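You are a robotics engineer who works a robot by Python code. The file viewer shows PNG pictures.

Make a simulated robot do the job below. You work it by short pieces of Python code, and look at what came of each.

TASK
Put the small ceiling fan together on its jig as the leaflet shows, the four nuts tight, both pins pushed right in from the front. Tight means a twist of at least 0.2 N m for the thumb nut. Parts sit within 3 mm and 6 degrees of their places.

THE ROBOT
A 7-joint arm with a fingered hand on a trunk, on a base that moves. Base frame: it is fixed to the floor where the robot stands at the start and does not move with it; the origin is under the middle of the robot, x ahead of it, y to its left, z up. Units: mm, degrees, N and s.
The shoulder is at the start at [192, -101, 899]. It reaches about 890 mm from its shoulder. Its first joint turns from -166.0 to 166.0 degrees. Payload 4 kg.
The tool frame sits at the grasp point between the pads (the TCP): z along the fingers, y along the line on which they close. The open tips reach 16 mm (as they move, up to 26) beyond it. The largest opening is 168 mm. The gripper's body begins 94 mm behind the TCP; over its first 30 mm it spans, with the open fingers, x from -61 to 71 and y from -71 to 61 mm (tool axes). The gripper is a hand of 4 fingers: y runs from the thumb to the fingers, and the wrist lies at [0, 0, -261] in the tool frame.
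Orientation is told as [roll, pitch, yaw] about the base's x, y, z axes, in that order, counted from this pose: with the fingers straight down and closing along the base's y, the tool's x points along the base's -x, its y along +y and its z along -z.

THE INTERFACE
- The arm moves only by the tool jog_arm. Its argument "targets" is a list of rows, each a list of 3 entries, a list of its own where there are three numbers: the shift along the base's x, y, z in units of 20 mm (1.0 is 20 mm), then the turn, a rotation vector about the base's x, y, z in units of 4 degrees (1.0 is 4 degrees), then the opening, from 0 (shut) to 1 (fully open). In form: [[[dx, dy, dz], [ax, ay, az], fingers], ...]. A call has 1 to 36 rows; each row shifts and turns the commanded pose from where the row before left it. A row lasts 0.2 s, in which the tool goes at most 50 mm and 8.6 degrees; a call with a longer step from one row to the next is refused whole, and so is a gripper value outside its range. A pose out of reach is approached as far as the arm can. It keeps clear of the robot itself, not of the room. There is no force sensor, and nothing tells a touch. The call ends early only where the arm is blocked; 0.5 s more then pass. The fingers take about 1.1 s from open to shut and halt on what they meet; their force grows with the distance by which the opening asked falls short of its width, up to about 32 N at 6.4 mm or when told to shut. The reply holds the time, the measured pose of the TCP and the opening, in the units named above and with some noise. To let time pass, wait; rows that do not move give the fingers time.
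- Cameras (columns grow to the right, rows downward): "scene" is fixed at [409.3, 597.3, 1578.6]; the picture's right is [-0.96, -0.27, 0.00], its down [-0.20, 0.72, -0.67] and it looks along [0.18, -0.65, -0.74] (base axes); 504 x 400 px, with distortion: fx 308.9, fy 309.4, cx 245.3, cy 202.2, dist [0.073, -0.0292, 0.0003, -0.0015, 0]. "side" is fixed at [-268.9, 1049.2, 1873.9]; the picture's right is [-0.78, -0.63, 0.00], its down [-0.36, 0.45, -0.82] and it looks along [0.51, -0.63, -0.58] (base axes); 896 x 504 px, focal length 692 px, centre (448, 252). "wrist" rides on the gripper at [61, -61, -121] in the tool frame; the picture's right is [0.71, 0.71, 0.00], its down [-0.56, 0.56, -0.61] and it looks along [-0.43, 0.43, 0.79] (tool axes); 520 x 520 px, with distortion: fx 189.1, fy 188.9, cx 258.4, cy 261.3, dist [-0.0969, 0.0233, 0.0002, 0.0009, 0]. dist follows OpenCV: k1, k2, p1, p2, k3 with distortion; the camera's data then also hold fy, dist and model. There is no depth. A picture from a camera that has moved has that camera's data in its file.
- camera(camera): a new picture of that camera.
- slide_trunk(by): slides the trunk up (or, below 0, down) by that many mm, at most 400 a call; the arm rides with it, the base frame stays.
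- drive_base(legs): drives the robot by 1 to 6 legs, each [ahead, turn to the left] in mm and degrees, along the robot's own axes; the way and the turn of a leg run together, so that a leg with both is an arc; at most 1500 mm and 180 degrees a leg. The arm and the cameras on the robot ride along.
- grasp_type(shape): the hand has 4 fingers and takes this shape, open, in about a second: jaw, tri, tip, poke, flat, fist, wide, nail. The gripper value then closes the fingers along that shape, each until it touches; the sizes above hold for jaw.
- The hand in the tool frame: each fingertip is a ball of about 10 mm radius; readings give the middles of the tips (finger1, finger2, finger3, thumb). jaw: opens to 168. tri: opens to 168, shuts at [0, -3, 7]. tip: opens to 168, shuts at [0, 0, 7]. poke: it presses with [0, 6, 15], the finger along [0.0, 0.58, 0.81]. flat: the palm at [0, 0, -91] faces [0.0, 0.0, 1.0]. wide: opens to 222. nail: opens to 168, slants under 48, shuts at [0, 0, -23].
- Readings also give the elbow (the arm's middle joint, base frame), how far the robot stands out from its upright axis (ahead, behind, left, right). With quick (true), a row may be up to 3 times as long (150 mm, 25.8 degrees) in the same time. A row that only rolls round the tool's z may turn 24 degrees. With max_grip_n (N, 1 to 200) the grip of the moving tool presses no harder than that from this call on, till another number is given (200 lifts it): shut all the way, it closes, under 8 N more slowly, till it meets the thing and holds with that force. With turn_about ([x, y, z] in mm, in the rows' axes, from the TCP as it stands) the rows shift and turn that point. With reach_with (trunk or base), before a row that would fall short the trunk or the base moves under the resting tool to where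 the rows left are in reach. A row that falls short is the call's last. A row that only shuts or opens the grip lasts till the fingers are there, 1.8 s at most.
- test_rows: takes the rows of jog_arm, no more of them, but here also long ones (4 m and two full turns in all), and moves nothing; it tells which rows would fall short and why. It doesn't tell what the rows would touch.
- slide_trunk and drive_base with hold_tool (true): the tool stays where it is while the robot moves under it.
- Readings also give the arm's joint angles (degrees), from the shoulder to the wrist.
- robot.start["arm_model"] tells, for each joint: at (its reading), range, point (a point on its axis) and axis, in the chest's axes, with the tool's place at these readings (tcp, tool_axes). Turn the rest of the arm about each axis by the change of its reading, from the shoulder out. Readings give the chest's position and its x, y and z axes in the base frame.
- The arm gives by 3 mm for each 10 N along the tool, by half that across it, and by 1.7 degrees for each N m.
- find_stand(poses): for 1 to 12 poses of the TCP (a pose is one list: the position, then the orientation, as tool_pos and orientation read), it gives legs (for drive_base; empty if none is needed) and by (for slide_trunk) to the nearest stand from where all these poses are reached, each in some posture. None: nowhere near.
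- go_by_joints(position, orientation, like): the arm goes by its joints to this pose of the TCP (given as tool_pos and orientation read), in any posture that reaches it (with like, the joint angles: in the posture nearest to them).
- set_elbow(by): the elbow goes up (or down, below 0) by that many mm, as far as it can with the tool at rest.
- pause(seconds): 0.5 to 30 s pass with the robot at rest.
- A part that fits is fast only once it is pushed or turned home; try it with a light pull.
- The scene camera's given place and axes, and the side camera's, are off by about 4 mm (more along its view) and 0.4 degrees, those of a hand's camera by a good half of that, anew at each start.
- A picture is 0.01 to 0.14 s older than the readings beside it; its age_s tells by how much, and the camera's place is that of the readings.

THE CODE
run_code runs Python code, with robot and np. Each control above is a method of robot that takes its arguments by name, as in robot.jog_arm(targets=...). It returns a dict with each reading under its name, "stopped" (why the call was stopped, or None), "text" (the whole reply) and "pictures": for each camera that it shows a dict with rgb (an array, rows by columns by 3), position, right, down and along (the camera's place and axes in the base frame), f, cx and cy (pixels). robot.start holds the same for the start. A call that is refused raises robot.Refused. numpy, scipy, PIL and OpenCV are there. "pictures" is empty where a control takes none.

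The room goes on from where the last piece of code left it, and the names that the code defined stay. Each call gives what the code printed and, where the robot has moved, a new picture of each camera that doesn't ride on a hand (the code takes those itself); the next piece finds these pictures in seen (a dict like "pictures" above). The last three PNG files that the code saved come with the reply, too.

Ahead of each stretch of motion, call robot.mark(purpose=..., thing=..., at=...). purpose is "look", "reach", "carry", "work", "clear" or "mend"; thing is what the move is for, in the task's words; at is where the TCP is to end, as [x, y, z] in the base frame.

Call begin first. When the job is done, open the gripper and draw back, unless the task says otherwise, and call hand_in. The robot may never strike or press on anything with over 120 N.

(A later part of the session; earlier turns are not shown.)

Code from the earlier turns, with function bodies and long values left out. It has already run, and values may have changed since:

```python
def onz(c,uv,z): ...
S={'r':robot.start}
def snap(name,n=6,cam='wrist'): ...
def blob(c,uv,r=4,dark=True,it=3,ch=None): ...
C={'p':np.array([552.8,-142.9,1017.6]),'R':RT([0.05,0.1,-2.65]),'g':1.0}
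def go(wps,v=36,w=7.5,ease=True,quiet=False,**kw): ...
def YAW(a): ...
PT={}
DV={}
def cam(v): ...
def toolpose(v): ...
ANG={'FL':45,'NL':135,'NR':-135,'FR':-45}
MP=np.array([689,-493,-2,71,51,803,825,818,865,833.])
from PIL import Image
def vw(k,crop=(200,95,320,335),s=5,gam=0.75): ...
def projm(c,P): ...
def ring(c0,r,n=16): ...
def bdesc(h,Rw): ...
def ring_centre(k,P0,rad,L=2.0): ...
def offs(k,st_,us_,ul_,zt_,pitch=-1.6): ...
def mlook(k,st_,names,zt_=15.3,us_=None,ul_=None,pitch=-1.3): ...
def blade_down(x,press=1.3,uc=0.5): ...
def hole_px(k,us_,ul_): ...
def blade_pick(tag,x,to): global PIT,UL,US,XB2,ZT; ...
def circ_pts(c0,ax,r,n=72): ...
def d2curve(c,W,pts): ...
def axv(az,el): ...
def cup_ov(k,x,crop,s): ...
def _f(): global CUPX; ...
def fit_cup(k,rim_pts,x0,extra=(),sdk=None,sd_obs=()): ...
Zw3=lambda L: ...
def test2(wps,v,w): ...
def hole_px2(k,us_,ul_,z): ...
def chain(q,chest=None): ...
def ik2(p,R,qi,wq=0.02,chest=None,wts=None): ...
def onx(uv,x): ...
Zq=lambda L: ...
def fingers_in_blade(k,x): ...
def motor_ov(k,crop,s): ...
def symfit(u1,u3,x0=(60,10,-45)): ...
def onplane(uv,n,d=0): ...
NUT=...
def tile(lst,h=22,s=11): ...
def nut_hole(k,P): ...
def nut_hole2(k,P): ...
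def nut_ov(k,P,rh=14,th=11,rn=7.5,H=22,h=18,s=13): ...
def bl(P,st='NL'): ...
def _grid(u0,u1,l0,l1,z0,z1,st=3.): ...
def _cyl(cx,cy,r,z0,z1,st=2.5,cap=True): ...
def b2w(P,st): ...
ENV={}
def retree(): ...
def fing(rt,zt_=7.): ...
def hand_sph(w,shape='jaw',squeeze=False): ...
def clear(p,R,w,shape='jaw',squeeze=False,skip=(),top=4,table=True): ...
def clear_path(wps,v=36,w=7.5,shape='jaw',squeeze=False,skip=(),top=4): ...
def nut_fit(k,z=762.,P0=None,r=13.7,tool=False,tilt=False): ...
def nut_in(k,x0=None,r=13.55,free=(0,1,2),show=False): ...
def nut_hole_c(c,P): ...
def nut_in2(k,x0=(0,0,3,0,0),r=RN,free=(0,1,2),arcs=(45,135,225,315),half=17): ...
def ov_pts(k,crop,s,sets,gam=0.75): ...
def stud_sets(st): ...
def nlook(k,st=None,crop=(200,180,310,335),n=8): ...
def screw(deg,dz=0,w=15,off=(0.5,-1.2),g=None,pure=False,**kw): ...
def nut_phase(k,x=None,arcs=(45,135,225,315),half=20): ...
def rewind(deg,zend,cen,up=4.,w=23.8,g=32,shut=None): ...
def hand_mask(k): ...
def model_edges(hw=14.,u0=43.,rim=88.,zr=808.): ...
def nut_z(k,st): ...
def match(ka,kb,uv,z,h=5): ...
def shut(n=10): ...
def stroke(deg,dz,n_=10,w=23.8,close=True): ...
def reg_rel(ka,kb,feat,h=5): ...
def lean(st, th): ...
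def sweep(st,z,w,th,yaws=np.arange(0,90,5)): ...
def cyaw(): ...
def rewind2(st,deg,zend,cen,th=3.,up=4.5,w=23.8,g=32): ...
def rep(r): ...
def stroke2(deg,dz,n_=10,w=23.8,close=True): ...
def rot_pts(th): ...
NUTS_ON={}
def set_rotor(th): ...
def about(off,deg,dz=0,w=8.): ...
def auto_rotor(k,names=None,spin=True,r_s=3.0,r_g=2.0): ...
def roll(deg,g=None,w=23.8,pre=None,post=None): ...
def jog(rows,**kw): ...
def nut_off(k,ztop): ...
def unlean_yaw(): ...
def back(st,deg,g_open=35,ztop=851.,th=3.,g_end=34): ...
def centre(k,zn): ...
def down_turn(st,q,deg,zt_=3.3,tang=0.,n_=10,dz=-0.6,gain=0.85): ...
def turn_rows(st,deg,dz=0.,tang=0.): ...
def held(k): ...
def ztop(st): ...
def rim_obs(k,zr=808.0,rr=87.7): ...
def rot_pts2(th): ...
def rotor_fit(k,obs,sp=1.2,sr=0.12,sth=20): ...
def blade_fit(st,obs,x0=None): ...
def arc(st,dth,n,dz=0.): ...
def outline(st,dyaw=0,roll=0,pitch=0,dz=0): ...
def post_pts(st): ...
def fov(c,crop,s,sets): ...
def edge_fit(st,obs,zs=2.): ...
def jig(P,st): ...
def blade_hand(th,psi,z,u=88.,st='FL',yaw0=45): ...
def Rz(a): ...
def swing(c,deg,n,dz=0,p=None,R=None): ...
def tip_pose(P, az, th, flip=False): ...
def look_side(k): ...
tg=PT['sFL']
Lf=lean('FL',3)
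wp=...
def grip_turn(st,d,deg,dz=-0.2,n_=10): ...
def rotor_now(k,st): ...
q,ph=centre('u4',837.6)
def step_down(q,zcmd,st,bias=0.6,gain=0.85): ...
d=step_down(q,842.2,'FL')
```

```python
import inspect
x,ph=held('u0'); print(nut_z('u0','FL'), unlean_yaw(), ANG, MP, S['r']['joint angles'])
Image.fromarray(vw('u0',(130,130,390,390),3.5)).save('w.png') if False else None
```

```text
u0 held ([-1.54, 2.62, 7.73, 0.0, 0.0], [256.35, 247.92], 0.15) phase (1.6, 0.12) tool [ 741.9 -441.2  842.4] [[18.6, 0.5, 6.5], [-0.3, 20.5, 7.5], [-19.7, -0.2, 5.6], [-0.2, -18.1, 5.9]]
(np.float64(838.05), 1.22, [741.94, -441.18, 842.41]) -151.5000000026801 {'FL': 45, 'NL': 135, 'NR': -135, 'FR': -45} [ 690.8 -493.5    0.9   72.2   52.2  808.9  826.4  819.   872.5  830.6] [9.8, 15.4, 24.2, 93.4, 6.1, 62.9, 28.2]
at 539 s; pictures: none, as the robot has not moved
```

```python
robot.mark(purpose='work',thing='thumb nut',at=[741,-441,842])
jog(turn_rows('FL',-18),max_grip_n=10)
held('u1'); print(nut_z('u1','FL'), unlean_yaw())
Image.fromarray(ov_pts('u1',(130,130,390,390),3,sum([stud_sets(s) for s in ANG],[]))).save('w.png')
```

```text
t 539.9 pos [741.5, -441.0, 842.5] ori [1.8, -2.6, -169.0] err [0.5 0.1 0.5] [-0.09, 0.14, 0.54] w 19.6 q [7.5, 18.2, 24.9, 92.4, 6.8, 63.4, 44.4]
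u1 held ([-1.99, 2.87, 8.36, 0.0, 0.0], [256.38, 248.1], 0.1) phase (13.6, 0.12) tool [ 741.5 -441.5  843.1] [[18.6, 0.5, 6.5], [-0.8, 20.5, 6.7], [-19.7, -0.2, 5.6], [-0.2, -18.1, 5.9]]
(np.float64(839.47), 0.88, [741.52, -441.45, 843.08]) -169.4999999996108
at 540 s; pictures: scene, side, w.png
```

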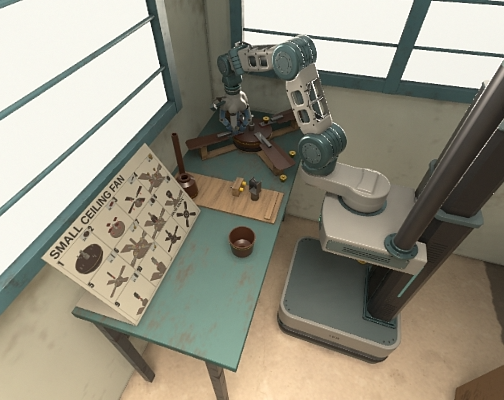

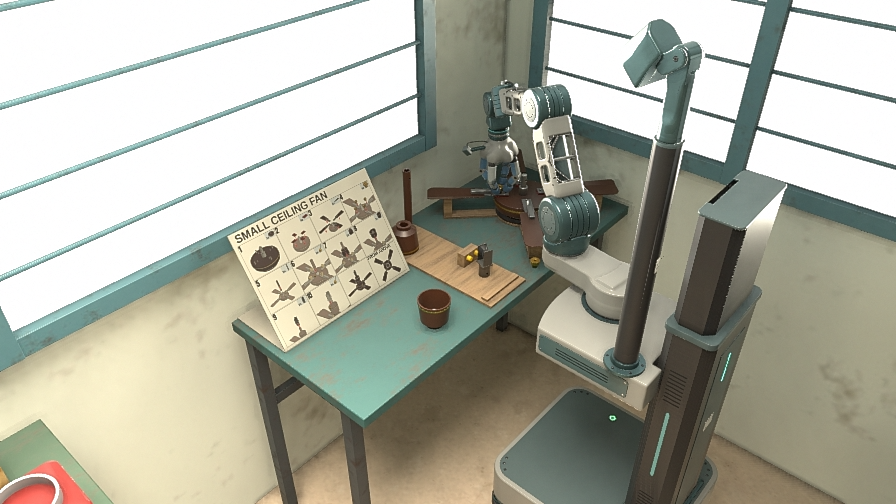

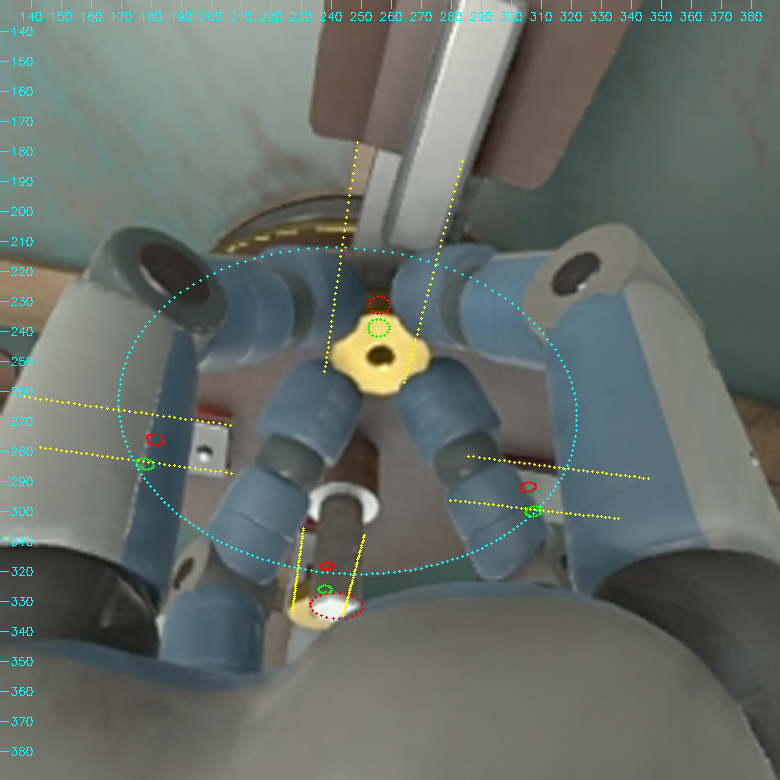

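```python
C['g']=37/168.
jog([[[0,0,0],[0,0,0],C['g']]])
q,ph=centre('u2',836.8)
print(nut_z('u2','FL'))
Image.fromarray(ov_pts('u2',(130,130,390,390),3,sum([stud_sets(s) for s in ANG],[]))).save('w.png')
```

```text
t 541.2 pos [740.9, -442.4, 844.8] ori [1.9, -2.6, -169.6] err [-0.1 -1.3  2.8] [-0.19, 0.12, -0.06] w 38.2 q [7.5, 18.3, 24.7, 92.5, 7.1, 63.4, 44.8]
u2 nut in tool [0.9, 1.2, 7.6] (z by pose 7.5, by size 7.9) world [740.4, -444.0, 836.6] rotor -0.1 phase (12.0, 0.12)
(np.float64(839.83), 0.78, [739.6, -442.65, 844.25])
at 541 s; pictures: scene, side, w.png
```

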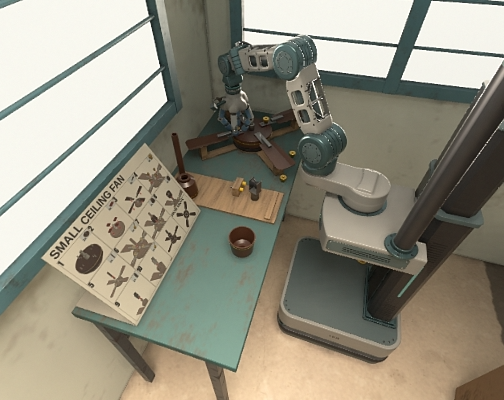

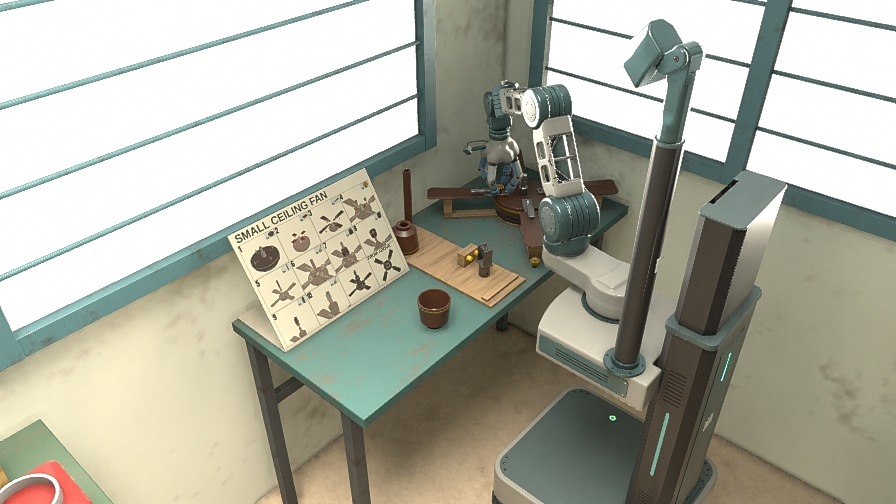

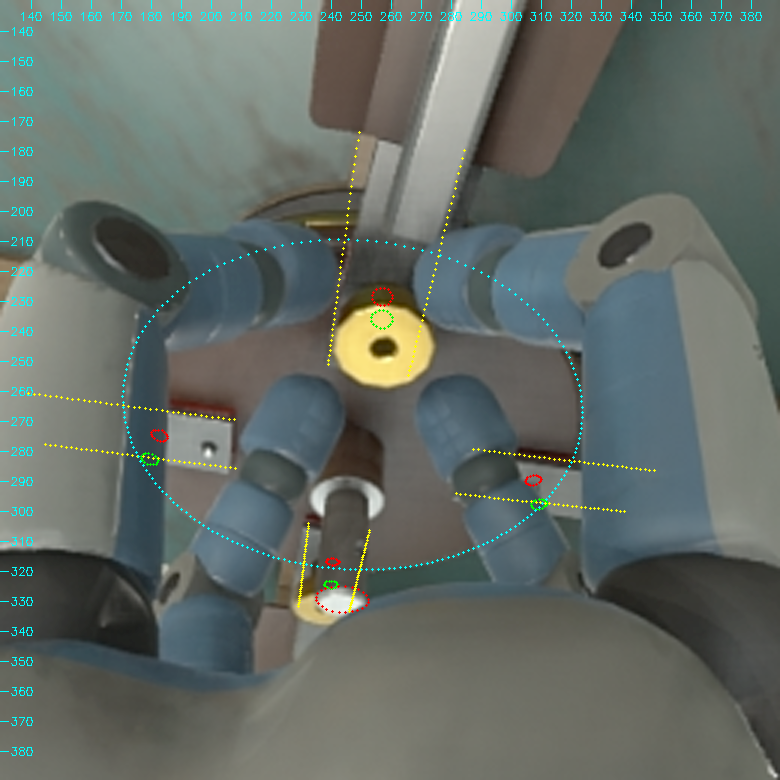

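```python
d=step_down(q,839.0,'FL',bias=0.0)
G=C['g']; rows=[[(d*0.6/20).tolist(),[0,0,0],G],[(d*0.4/20).tolist(),[0,0,0],G],[[0,0,0],[0,0,0],G]]
C['p']=C['p']+d; jog(rows)
q,ph=centre('u3',836.8)
```

```text
step [0.8, -1.0, -3.0] nut top will be at tool z 4.6
t 542.4 pos [742.2, -441.2, 838.8] ori [2.0, -2.5, -169.6] err [ 0.4  0.9 -0.2] [-0.27, 0.01, -0.05] w 36.9 q [7.5, 18.3, 25.2, 92.6, 6.9, 62.8, 44.9]
u3 nut in tool [-1.2, 0.9, 3.4] (z by pose 3.1, by size 3.8) world [742.0, -443.1, 836.5] rotor -0.4 phase (12.7, 0.13)
at 542 s; pictures: scene, side
```

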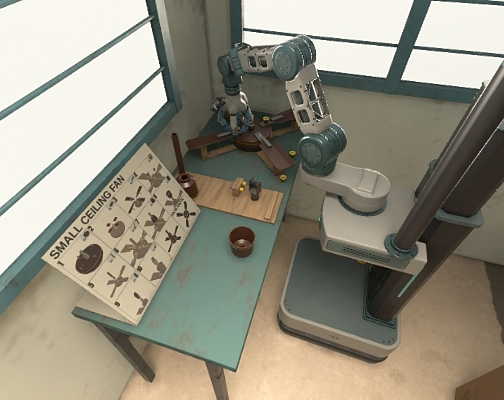

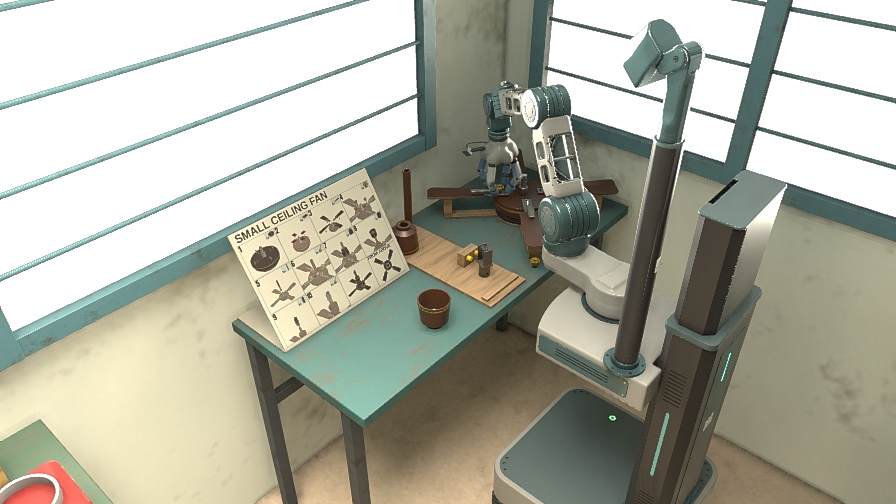

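```python
C['g']=0.
jog([[[0,0,0],[0,0,0],0.]],max_grip_n=40)
held('u4')
jog(roll(-20,w=5),max_grip_n=40)
held('u5')
```

```text
t 543.5 pos [741.9, -441.6, 838.8] ori [2.0, -2.6, -169.4] err [ 0.1  0.5 -0.2] [-0.29, 0.1, 0.15] w 22.4 q [7.5, 18.3, 25.1, 92.7, 6.9, 62.7, 44.7]
u4 held ([-1.09, 1.41, 4.07, 0.0, 0.0], [255.77, 249.33], 0.16) phase (13.1, 0.15) tool [ 742.  -444.1  838.9] [[18.7, -0.3, 5.6], [0.5, 18.2, 6.3], [-16.9, -0.1, 6.2], [0.0, -18.2, 6.0]]
t 544.7 pos [742.0, -441.5, 838.8] ori [2.0, -1.8, 171.7] err [ 0.2  0.6 -0.2] [0.48, 0.02, 1.22] w 23.0 q [5.3, 21.9, 25.7, 91.9, 5.7, 63.1, 63.3]
u5 held ([-0.33, 0.94, 2.69, 0.0, 0.0], [255.99, 249.32], 0.18) phase (9.8, 0.12) tool [ 741.8 -442.7  839.6] [[18.7, -0.3, 5.6], [0.2, 18.4, 6.7], [-16.9, -0.1, 6.2], [0.0, -18.2, 6.0]]
at 545 s; pictures: scene, side
```

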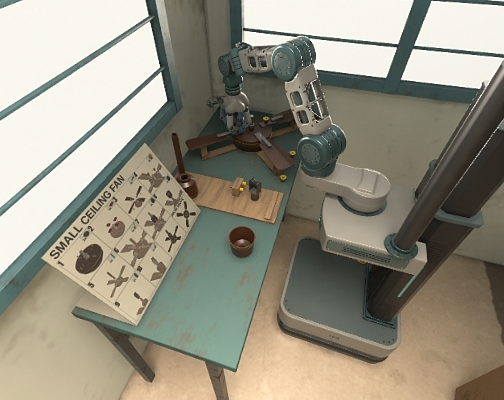

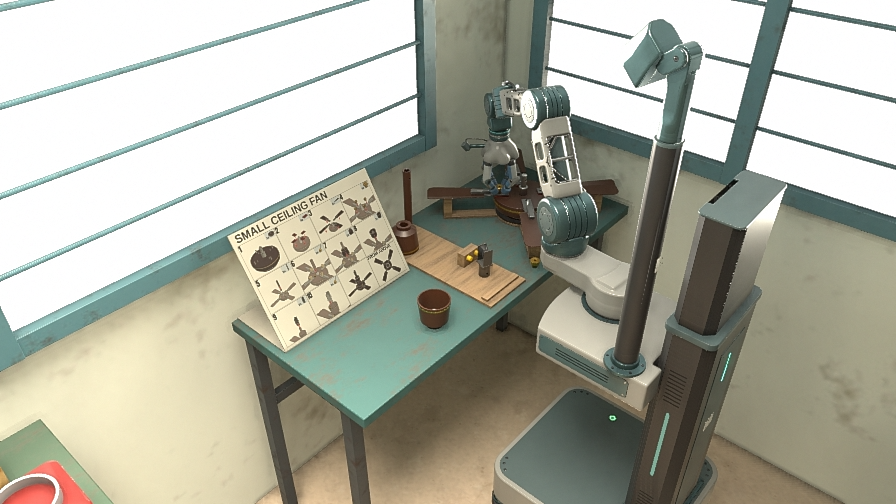

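```python
NUTS_ON['FL']=836.8; set_rotor(-0.2)
g0=C['g']; C['g']=40/168.
wB=[dict(p=[742,-441,872],R=YAW(178),g=40),dict(p=[715,-432,905],R=YAW(-160)),dict(p=[590,-438,895],R=YAW(-80)),dict(p=[503,-442.3,868],R=YAW(-8)),dict(p=[499.6,-442.3,815],R=YAW(-2),g=40)]
print(clear_path(wB,36,8,top=8))
test2(wB,36,8)
C['g']=g0
print(clear([499.6,-442.3,765],YAW(-2),40,skip=('nutB',)))
```

```text
(26, [(6.1, 'nutFL', 'f1', 0), (9.4, 'ribFL', 'th', 0), (13.0, 'bladeFL', 'th', 0), (19.1, 'motor', 'f1', 0), (24.0, 'bladeNL', 'f2', 25), (27.2, 'spindle', 'f2', 0), (36.7, 'nutB', 'th', 25), (42.2, 'bladeFR', 'f2', 0)])
26 rows
every row is in reach
fingertips at the last pose, as now bent (base frame): [[481.0, -442.0, 809.0], [501.0, -424.0, 809.0], [518.0, -444.0, 809.0], [499.0, -462.0, 809.0]]
[(4.5, 'table', 'f2'), (8.9, 'bladeNL', 'f2'), (30.2, 'postNL', 'f2'), (37.4, 'ribNL', 'f3')]
at 545 s; pictures: scene, side
```

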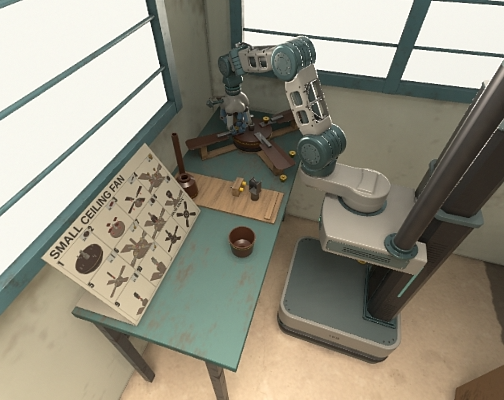

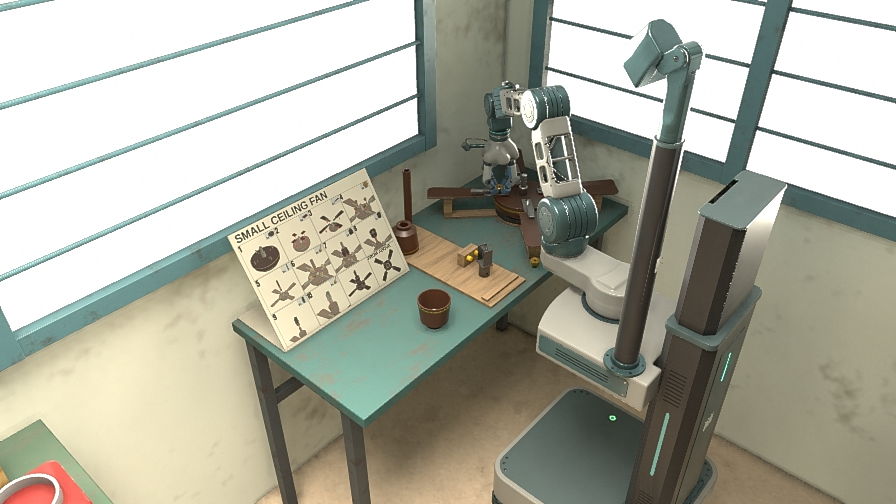

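```python
robot.mark(purpose='clear',thing='thumb nut',at=[742,-441,872])
C['g']=40/168.; jog([[[0,0,0],[0,0,0],C['g']]])
centre('u6',836.8)
robot.mark(purpose='reach',thing='thumb nut',at=[499.6,-442.3,765])
go(wB,36,8)
snap('u7',n=6); DV['u7']=np.zeros(6)
c=cam('u7'); uv=projm(c,NUT['B'])[0]; print(uv)
Image.fromarray(ov_pts('u7',(100,60,420,340),3,[(ring(NUT['B'],13.1,48)[0],(255,0,0))]+sum([stud_sets(s) for s in ANG],[]))).save('w.png')
```

```text
t 545.7 pos [741.8, -442.5, 840.4] ori [2.2, -1.6, 170.4] err [-0.  -0.4  1.4] [0.25, -0.15, -0.07] w 41.7 q [5.2, 22.1, 25.7, 91.7, 5.8, 63.2, 64.4]
u6 nut in tool [-0.6, 0.1, 3.9] (z by pose 4.1, by size 3.5) world [740.8, -444.0, 837.0] rotor -0.3 phase (6.6, 0.15)
t 551.4 pos [501.0, -443.3, 813.6] ori [0.1, 0.1, -1.7] err [ 1.4 -1.  -1.4] [0.1 0.1 0.3] w 41.8 q [51.2, -20.9, -13.8, 146.1, -0.1, 47.8, -121.2] cz 977.6
[257.8 220.4]
at 551 s; pictures: scene, side, w.png
```

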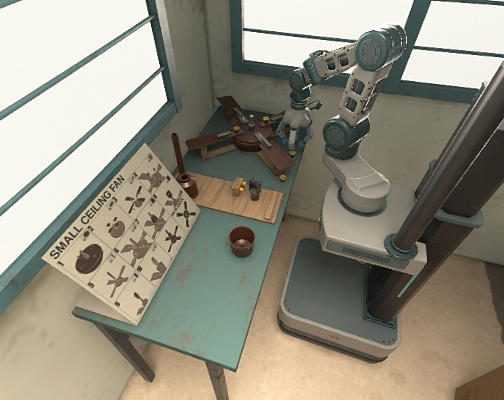

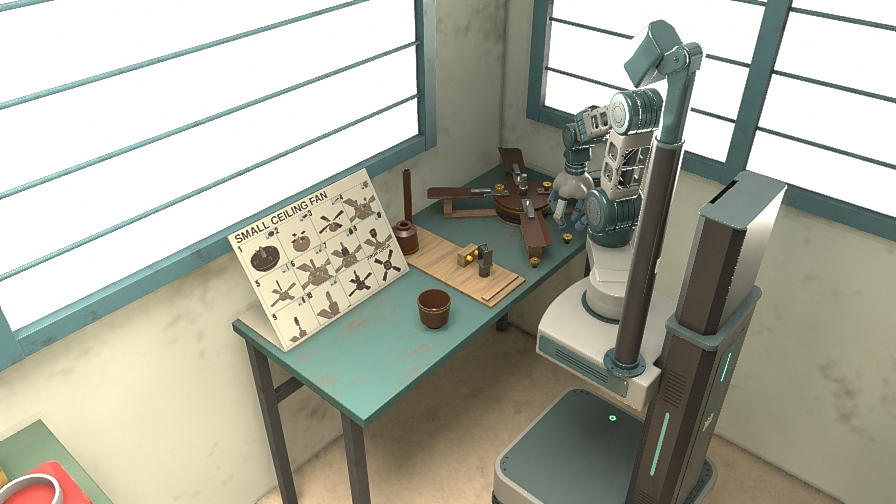

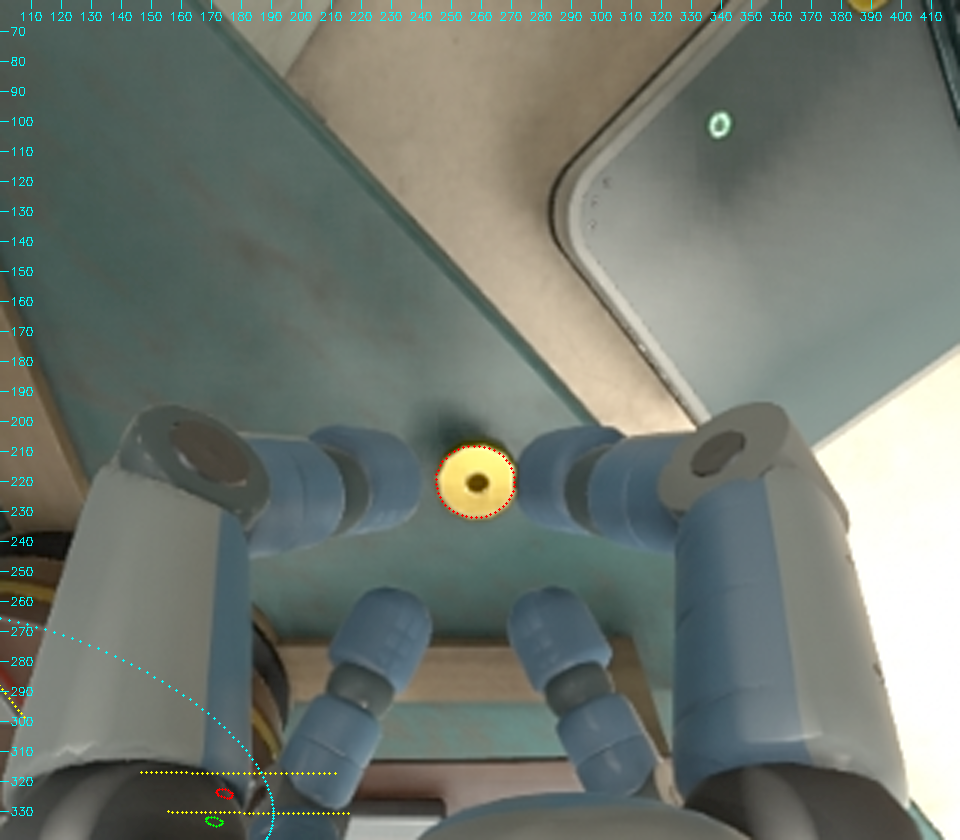

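```python
c=cam('u7'); uh=blob(c,(258.6,220.3),r=4,dark=True); P=onz(c,uh,762); print(uh,P,toolpose('u7')[0])
go([dict(p=[P[0]-0.3,P[1]+0.3,765.5],g=40)],20,8)
q,ph=centre('u8',762)
```

```text
[258.8 220.6] [ 499.1 -441.5  762. ] [ 500.6 -444.   815.4]
t 552.7 pos [498.7, -441.2, 766.5] ori [0.2, 0.1, -1.8] err [-0.1 -0.   1. ] [0.2 0.1 0.2] w 41.8 q [62.8, -40.3, -1.2, 146.6, -0.2, 34.8, -113.3] cz 978.9
u8 nut in tool [-0.1, 0.3, 4.0] (z by pose 4.7, by size 3.0) world [499.6, -441.5, 762.7] rotor 29.8 phase (-6.3, 0.13)
at 553 s; pictures: scene, side
```

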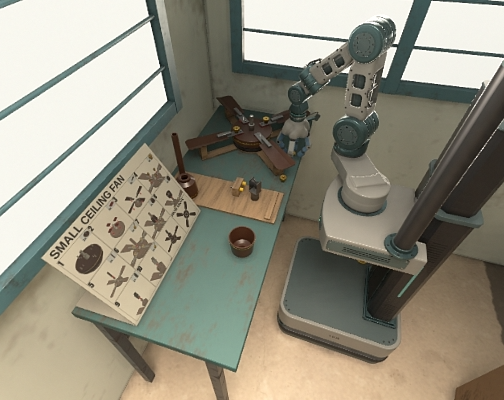

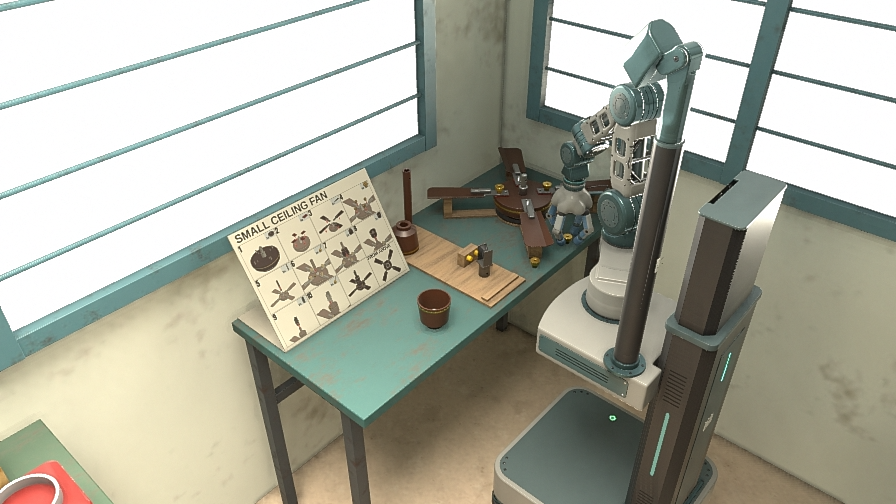

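```python
C['g']=0.; jog([[[0,0,0],[0,0,0],0.]],max_grip_n=10)
x,ph=held('u9')
if 'nutB' in ENV: del ENV['nutB']
retree()
sFR=PT['sFR']; print(sFR)
wF=[dict(p=[497,-443,830]),dict(p=[520,-465,875]),dict(p=[640,-555,905]),dict(p=[sFR[0]-4,sFR[1]-8,893],R=YAW(0)),dict(p=[sFR[0],sFR[1],865],R=YAW(0))]
print(clear_path(wF,28,7,top=8)); test2(wF,28,7)
```

```text
t 554.1 pos [498.8, -441.3, 766.5] ori [0.2, 0.1, -1.8] err [-0.  -0.1  1. ] [0.2, 0.09, 0.2] w 24.3 q [62.8, -40.3, -1.3, 146.6, -0.2, 34.8, -113.3]
u9 held ([-0.18, -0.15, 3.65, 0.0, 0.0], [255.28, 247.55], 0.08) phase (-8.4, 0.14) tool [ 499.5 -441.8  766.6] [[19.7, 0.0, 6.8], [-0.2, 19.5, 6.8], [-20.1, 0.2, 6.0], [-0.5, -20.0, 6.3]]
[ 741.7 -544.7  826.4]
(16, [(9.7, 'bladeNL', 'f2', 0), (11.7, 'table', 'f2', 0), (25.0, 'ribFR', 'th', 15), (26.6, 'spindle', 'f2', 12), (31.1, 'bladeFR', 'th', 15), (33.1, 'postNL', 'f2', 0), (37.0, 'motor', 'f1', 15), (39.4, 'ribNL', 'f3', 0)])
16 rows
every row is in reach
fingertips at the last pose, as now bent (base frame): [[722.0, -545.0, 859.0], [742.0, -525.0, 858.0], [762.0, -545.0, 859.0], [742.0, -565.0, 859.0]]
at 554 s; pictures: scene, side
```

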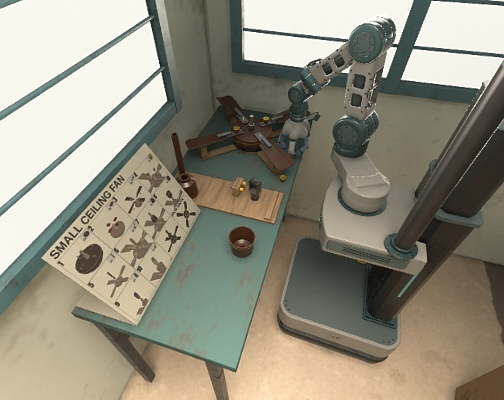

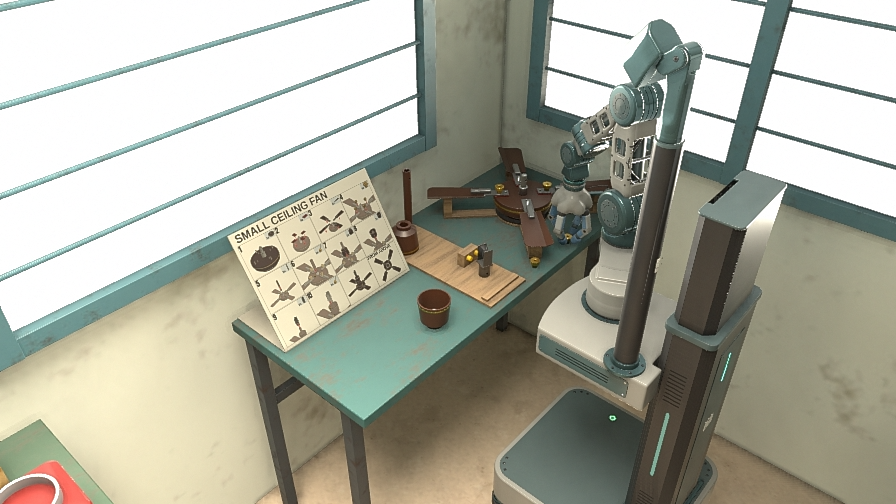

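```python
robot.mark(purpose='carry',thing='thumb nut',at=[741.7,-544.7,846])
wF=[dict(p=[497,-443,830]),dict(p=[520,-465,875]),dict(p=[640,-555,905],R=YAW(4)),dict(p=[sFR[0]-4,sFR[1]-8,893],R=YAW(10)),dict(p=[sFR[0],sFR[1],865],R=YAW(10))]
go(wF,28,7,max_grip_n=10)
held('v0')
Image.fromarray(ov_pts('v0',(100,60,420,340),3,sum([stud_sets(s) for s in ANG],[]))).save('w.png')
Image.fromarray(ov_pts('v0',(210,180,300,290),9,sum([stud_sets(s) for s in ANG],[]))).save('w2.png')
```

```text
t 557.7 pos [741.7, -546.6, 865.3] ori [-0.1, 0.3, 9.8] err [-0.  -1.9  0.3] [-0.2  0.3 -0.2] w 24.5 q [52.7, -28.7, 36.3, 69.4, 0.8, 74.4, -127.3] cz 976.9
v0 held ([-0.63, 0.26, 4.12, 0.0, 0.0], [255.46, 248.12], 0.08) phase (-11.1, 0.14) tool [ 740.9 -546.5  865.1] [[19.7, 0.0, 6.8], [-0.1, 19.5, 5.9], [-20.1, 0.2, 6.0], [-0.3, -19.9, 6.5]]
at 558 s; pictures: scene, side, w.png, w2.png
```

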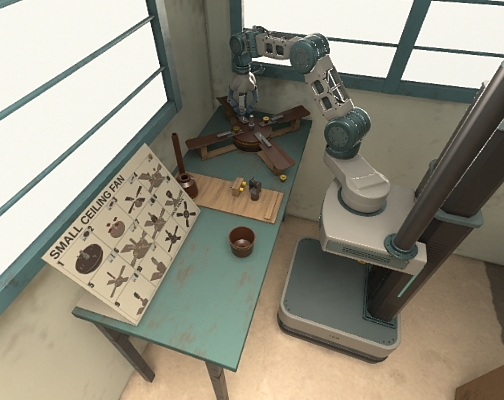

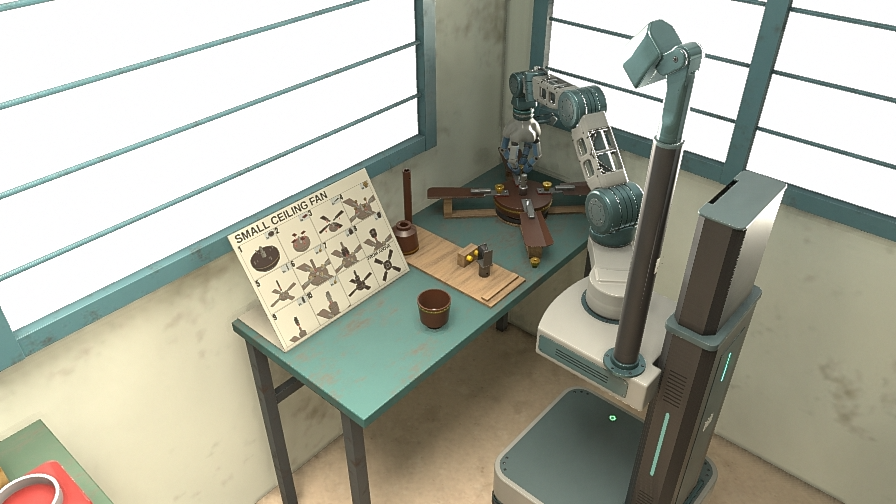

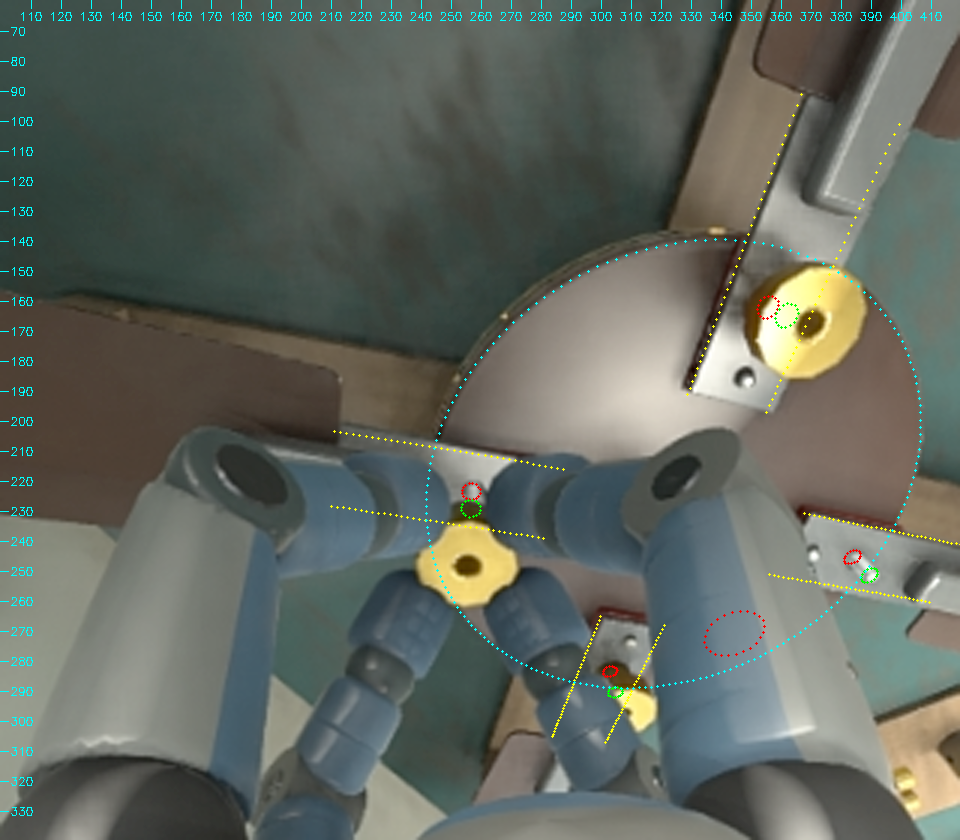

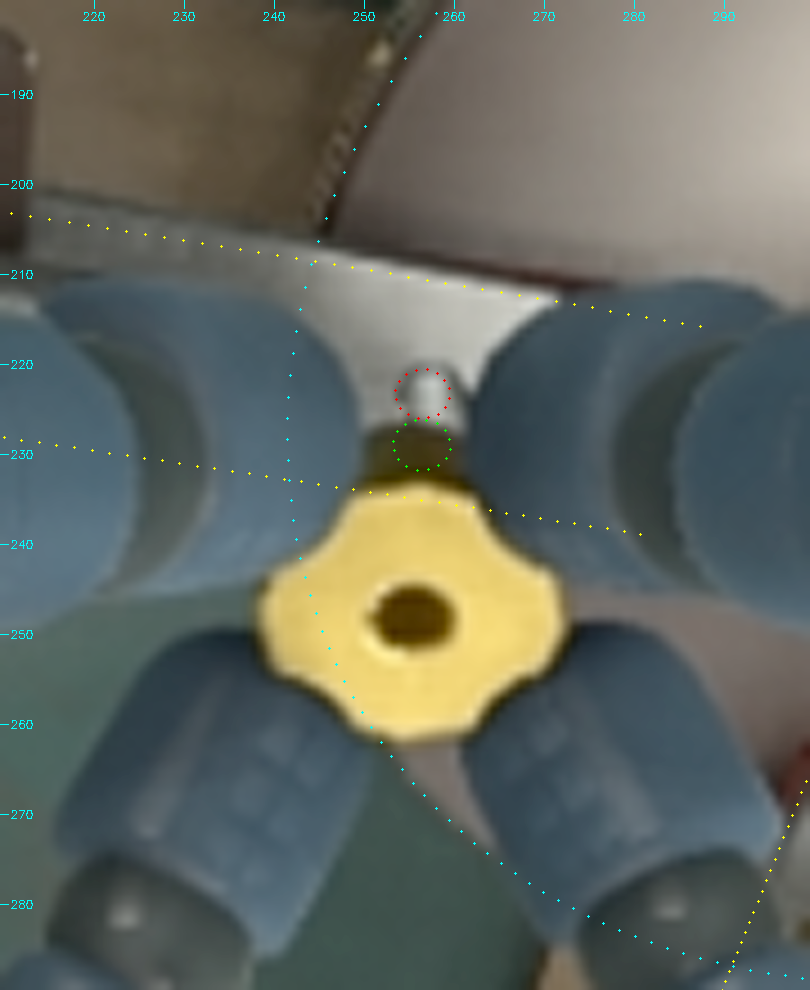

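```python
c=cam('v0')
obs={'hFR':(256.9,223.0),'gNR':blob(c,(348.3,185.5),r=3,dark=False),'nNR':blob(c,(370.3,166.7),r=5,dark=True),'sNL':blob(c,(389.3,251.3),r=2.5,dark=False),'gNL':blob(c,(371,244.5),r=2.5,dark=False),'gFL':blob(c,(310,273.7),r=2.5,dark=False)}
print(obs); th=rotor_fit('v0',obs); set_rotor(th)
p_,R_=toolpose('v0'); x=nut_in2('v0')[0]; Pn=p_+R_@np.array(x[:3]); Pb=p_+R_@(np.array(x[:3])+[0,0,21.7])
print(p_,Pn,Pb,PT['sFR'],PT['sFR']-Pb)
```

```text
{'hFR': (256.9, 223.0), 'gNR': array([349., 187.]), 'nNR': array([369.7, 167.5]), 'sNL': array([390.2, 251.2]), 'gNL': array([370.9, 245. ]), 'gFL': array([310.5, 274.2])}
rotor v0 [0.81, -0.43, -0.51, -0.01, -0.02, -0.01, -0.37] [0.5, 0.2, -0.0, -0.4, -0.1, 0.0, 0.0, 0.3, 0.1, -0.2, -1.0, 0.0]
[ 741.8 -547.   864.6] [ 742.4 -546.6  860.5] [ 742.3 -546.6  838.8] [ 741.5 -544.9  826.4] [ -0.8   1.8 -12.4]
at 558 s; pictures: none, as the robot has not moved
```

```python
go([dict(d=[-0.6,1.3,-9.5])],6,7,max_grip_n=10)
held('v1'); c=cam('v1')
def reg_nuts(k,names,r=dict(g=2.8,s=2.5,n=5)):
    obs={}
    for it in range(2):
        c=cam(k)
        for n in names:
            uv=projm(c,PT[n])[0]; obs[n]=blob(c,uv,r=r[n[0]]*(1.3 if it==0 else 1),dark=(n[0]=='n'))
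        th=rotor_fit(k,obs)
    return th,obs
th,obs=reg_nuts('v1',['gNR','nNR','sNL','gFL'])
p_,R_=toolpose('v1'); x=nut_in2('v1')[0]; Pb=p_+R_@(np.array(x[:3])+[0,0,21.7]); print(obs,p_,Pb,PT['sFR']-Pb)
Image.fromarray(ov_pts('v1',(200,120,420,320),4,sum([stud_sets(s) for s in ANG],[]))).save('w.png')
```

```text
t 558.6 pos [741.7, -545.5, 854.4] ori [-0.1, 0.2, 9.9] err [ 0.6 -2.1 -1.1] [-0.1  0.2 -0.1] w 24.5 q [53.0, -29.2, 36.7, 70.7, 0.7, 72.7, -127.0] cz 976.9
v1 held ([-0.61, 0.23, 4.05, 0.0, 0.0], [255.48, 248.14], 0.09) phase (-11.4, 0.15) tool [ 741.6 -545.4  855.6] [[19.7, 0.0, 6.8], [-0.1, 19.5, 5.9], [-20.1, 0.2, 6.0], [-0.3, -19.9, 6.5]]
rotor v1 [1.52, -0.01, -0.47, 0.0, 0.02, -0.02, -0.6] [1.2, -1.9, -59.9, 13.0, 1.1, 0.1, -1.5, -0.3]
rotor v1 [1.62, -0.08, -0.81, -0.01, 0.01, -0.02, -1.01] [1.9, -1.6, -60.9, 13.3, 0.6, 0.1, -0.9, -0.3]
{'gNR': array([353.3, 189.6]), 'nNR': array([439.4, 154.6]), 'sNL': array([395.3, 256. ]), 'gFL': array([312.4, 279. ])} [ 743.2 -545.6  854.8] [ 743.7 -545.3  829. ] [-2.1  0.4 -2.6]
at 559 s; pictures: scene, side, w.png
```

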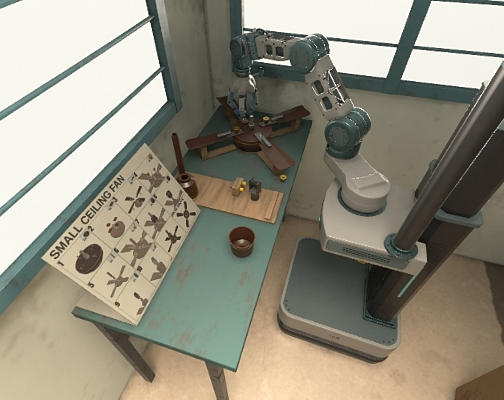

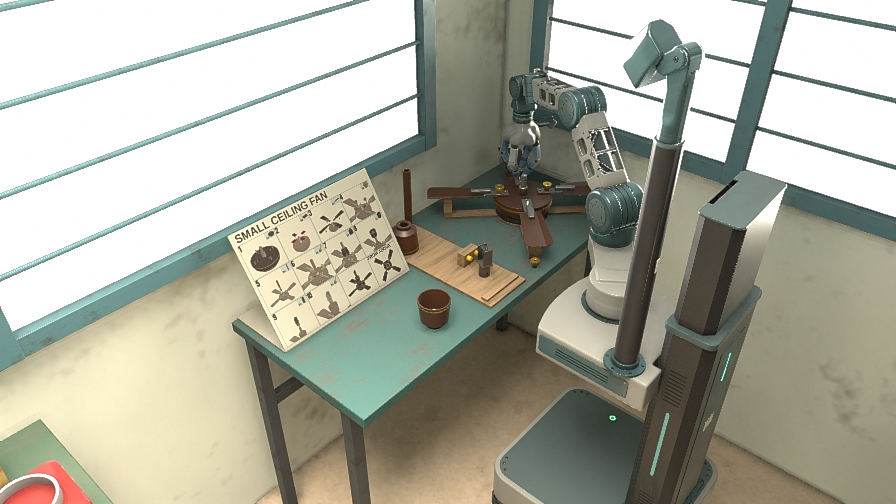

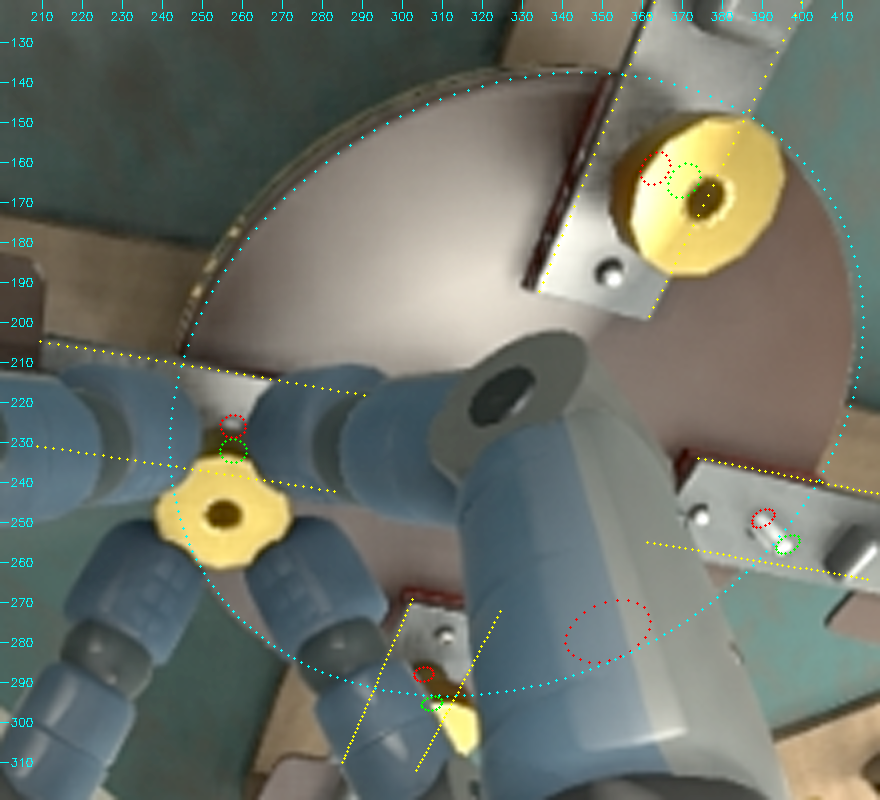

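```python
c=cam('v1')
obs={'gNR':blob(c,(352.7,188.5),r=3,dark=False),'nNR':blob(c,(375.8,169),r=5.5,dark=True),'sNL':blob(c,(396,256),r=2.5,dark=False),'gNL':blob(c,(374.6,248.7),r=2.5,dark=False),'gFL':blob(c,(311.2,278.5),r=2.5,dark=False),'hFR':(257.3,225.6)}
MP[2]=-0.37; print(obs); th=rotor_fit('v1',obs,sth=0.15); set_rotor(th)
p_,R_=toolpose('v1'); x=nut_in2('v1')[0]; Pb=p_+R_@(np.array(x[:3])+[0,0,21.7]); print(p_,Pb,PT['sFR']-Pb)
Image.fromarray(ov_pts('v1',(230,205,285,270),14,sum([stud_sets(s) for s in ANG],[])+[(ring(Pb,7.5,40)[0],(255,0,255))])).save('w.png')
```

```text
{'gNR': array([353.3, 189.6]), 'nNR': array([375.8, 169.4]), 'sNL': array([395.3, 256.1]), 'gNL': array([375.2, 249.4]), 'gFL': array([312.3, 278.9]), 'hFR': (257.3, 225.6)}
rotor v1 [0.46, -0.92, 0.14, -0.05, -0.05, -0.01, -0.36] [0.1, -0.5, 0.1, -0.0, -0.2, 0.1, -0.0, -0.3, -1.0, 0.2, 0.2, 1.2]
[ 742.2 -546.5  855.7] [ 742.7 -546.2  830. ] [-1.1  1.4 -3.6]
at 559 s; pictures: w.png
```

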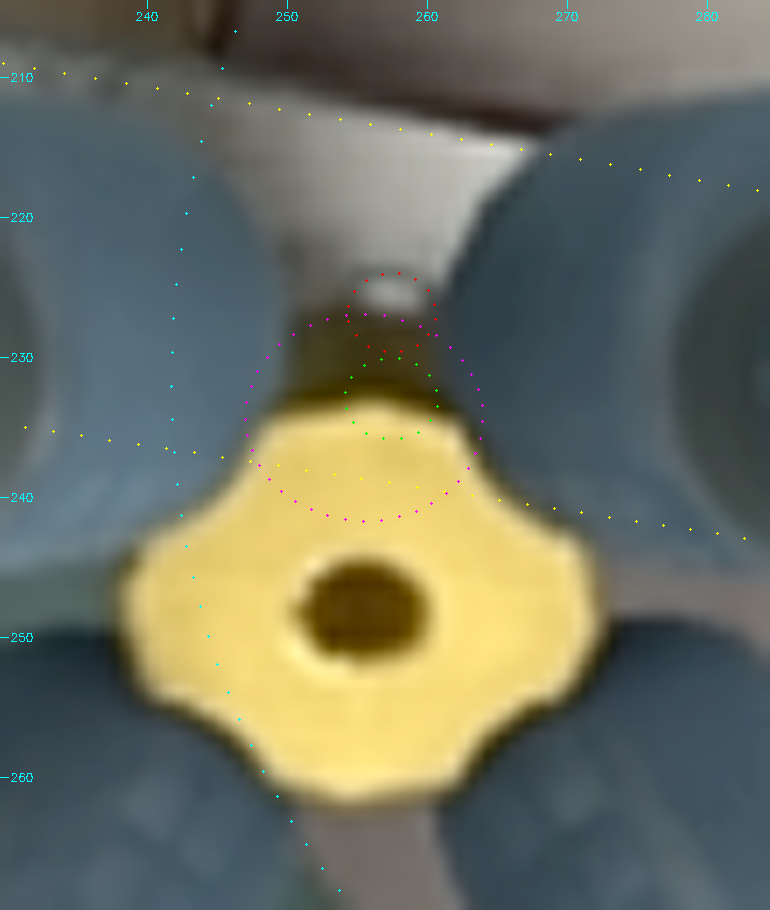

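```python
go([dict(d=[-1.1,1.4,-1.5],n=1),dict(d=[0,0,0],n=1),dict(d=[0,0,-9.0],v=4)],6,7,ease=False,max_grip_n=10)
held('v2'); c=cam('v2')
def reg2(k,guess,sth=0.15):
    c=cam(k); obs={n:(blob(c,uv,r={'g':2.8,'s':2.5,'n':5.5}[n[0]],dark=n[0]=='n') if n[0]!='h' else uv) for n,uv in guess.items()}
    th=rotor_fit(k,obs,sth=sth); set_rotor(th); return obs
def pred(k,names):
    D=dict(PT); D.update(rot_pts2(MP[2])); c=cam(k); return {n:projm(c,D[n])[0] for n in names}
reg2('v2',pred('v2',['gNR','nNR','sNL','gNL','gFL'])); reg2('v2',pred('v2',['gNR','nNR','sNL','gNL','gFL']))
p_,R_=toolpose('v2'); x=nut_in2('v2')[0]; Pb=p_+R_@(np.array(x[:3])+[0,0,21.7]); print(p_,Pb,PT['sFR']-Pb)
Image.fromarray(ov_pts('v2',(200,120,420,320),4,sum([stud_sets(s) for s in ANG],[]))).save('w.png')
```

```text
t 560.0 pos [741.3, -542.7, 844.4] ori [-0.2, 0.1, 9.8] err [ 1.3 -0.7 -0.6] [-0.2  0.1 -0.2] w 24.6 q [53.4, -29.8, 36.8, 72.5, 0.6, 70.7, -126.6] cz 976.9
v2 held ([-0.37, -0.38, 3.29, 0.0, 0.0], [255.02, 247.97], 0.12) phase (-11.7, 0.17) tool [ 741.3 -543.6  844.9] [[19.7, 0.0, 6.8], [-0.1, 19.5, 5.9], [-20.1, 0.2, 6.0], [-0.3, -19.9, 6.5]]
rotor v2 [-0.02, -1.25, 0.36, -0.01, 0.02, -0.02, -0.33] [0.2, -0.2, -0.1, 0.1, 0.1, 0.4, 0.1, -0.2, -0.4, -0.0]
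rotor v2 [-0.03, -1.33, 0.42, -0.01, 0.02, -0.02, -0.29] [0.1, -0.2, -0.1, 0.1, 0.1, 0.4, 0.1, -0.2, -0.3, 0.0]
[ 741.2 -545.   845.3] [ 741.7 -545.3  820.3] [-0.1  0.6  6.1]
at 560 s; pictures: scene, side, w.png
```

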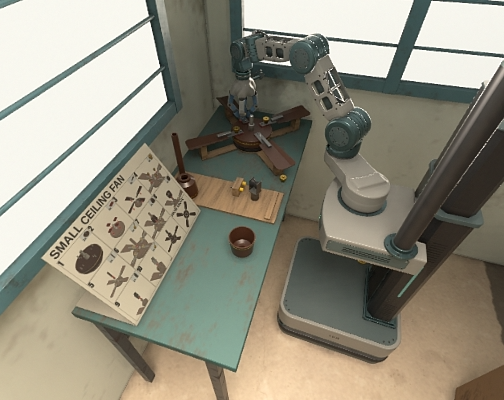

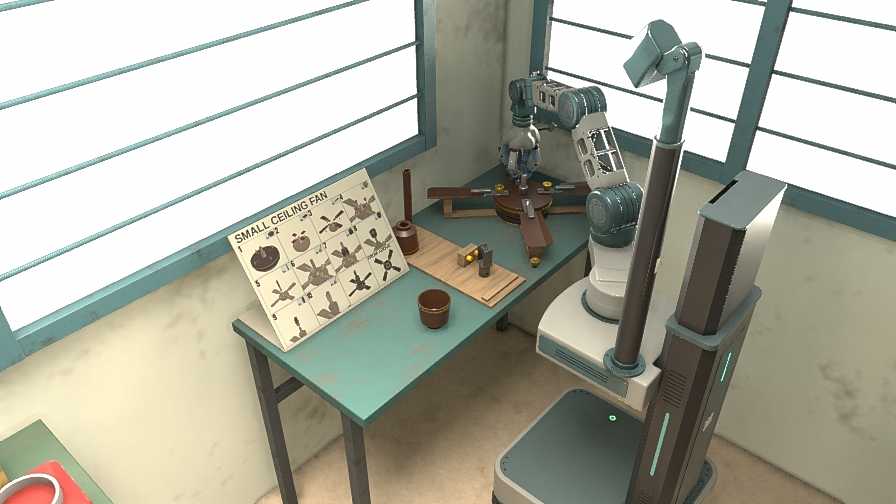

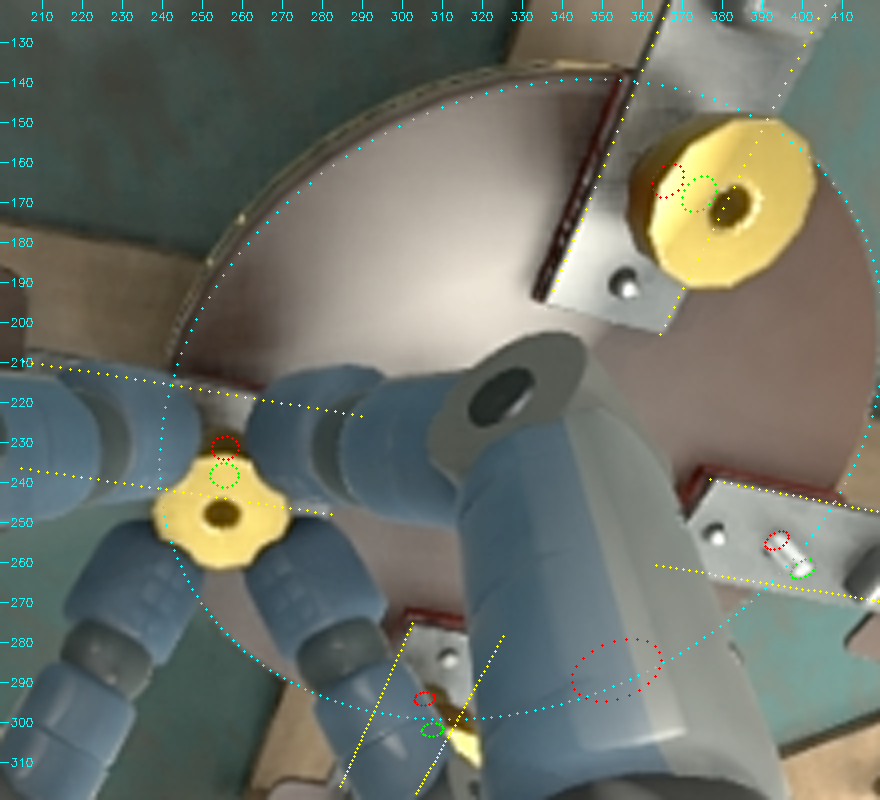

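```python
robot.mark(purpose='work',thing='thumb nut',at=[741.5,-544.8,843])
print(min(clear(C['p']+[1,-1.5,-1],YAW(a),20,skip=())[0] for a in range(0,90,5)))
screw(-293,dz=-1.5,w=18,off=(-0.3,-0.3),max_grip_n=10)
held('v3'); print(nut_z('v3','FR'))
Image.fromarray(ov_pts('v3',(100,60,420,340),3,sum([stud_sets(s) for s in ANG],[]))).save('w.png')
```

```text
(0.8, 'spindle', 'f2')
t 563.9 pos [741.1, -544.2, 844.6] ori [-0.3, -0.3, 76.5] err [ 1.1 -1.7  1.1] [0.22, -0.36, -0.5] w 24.6 q [20.9, 14.7, 33.8, 77.5, -0.9, 68.6, 155.9]
v3 held ([-0.2, -0.28, 3.49, 0.0, 0.0], [255.06, 247.71], 0.08) phase (-14.6, 0.11) tool [ 739.5 -544.6  845.2] [[20.2, 0.1, 5.3], [-0.1, 19.5, 5.9], [-20.1, 0.2, 6.0], [-0.3, -19.9, 6.5]]
(np.float64(843.04), 1.39, [739.5, -544.65, 845.19])
at 564 s; pictures: scene, side, w.png
```

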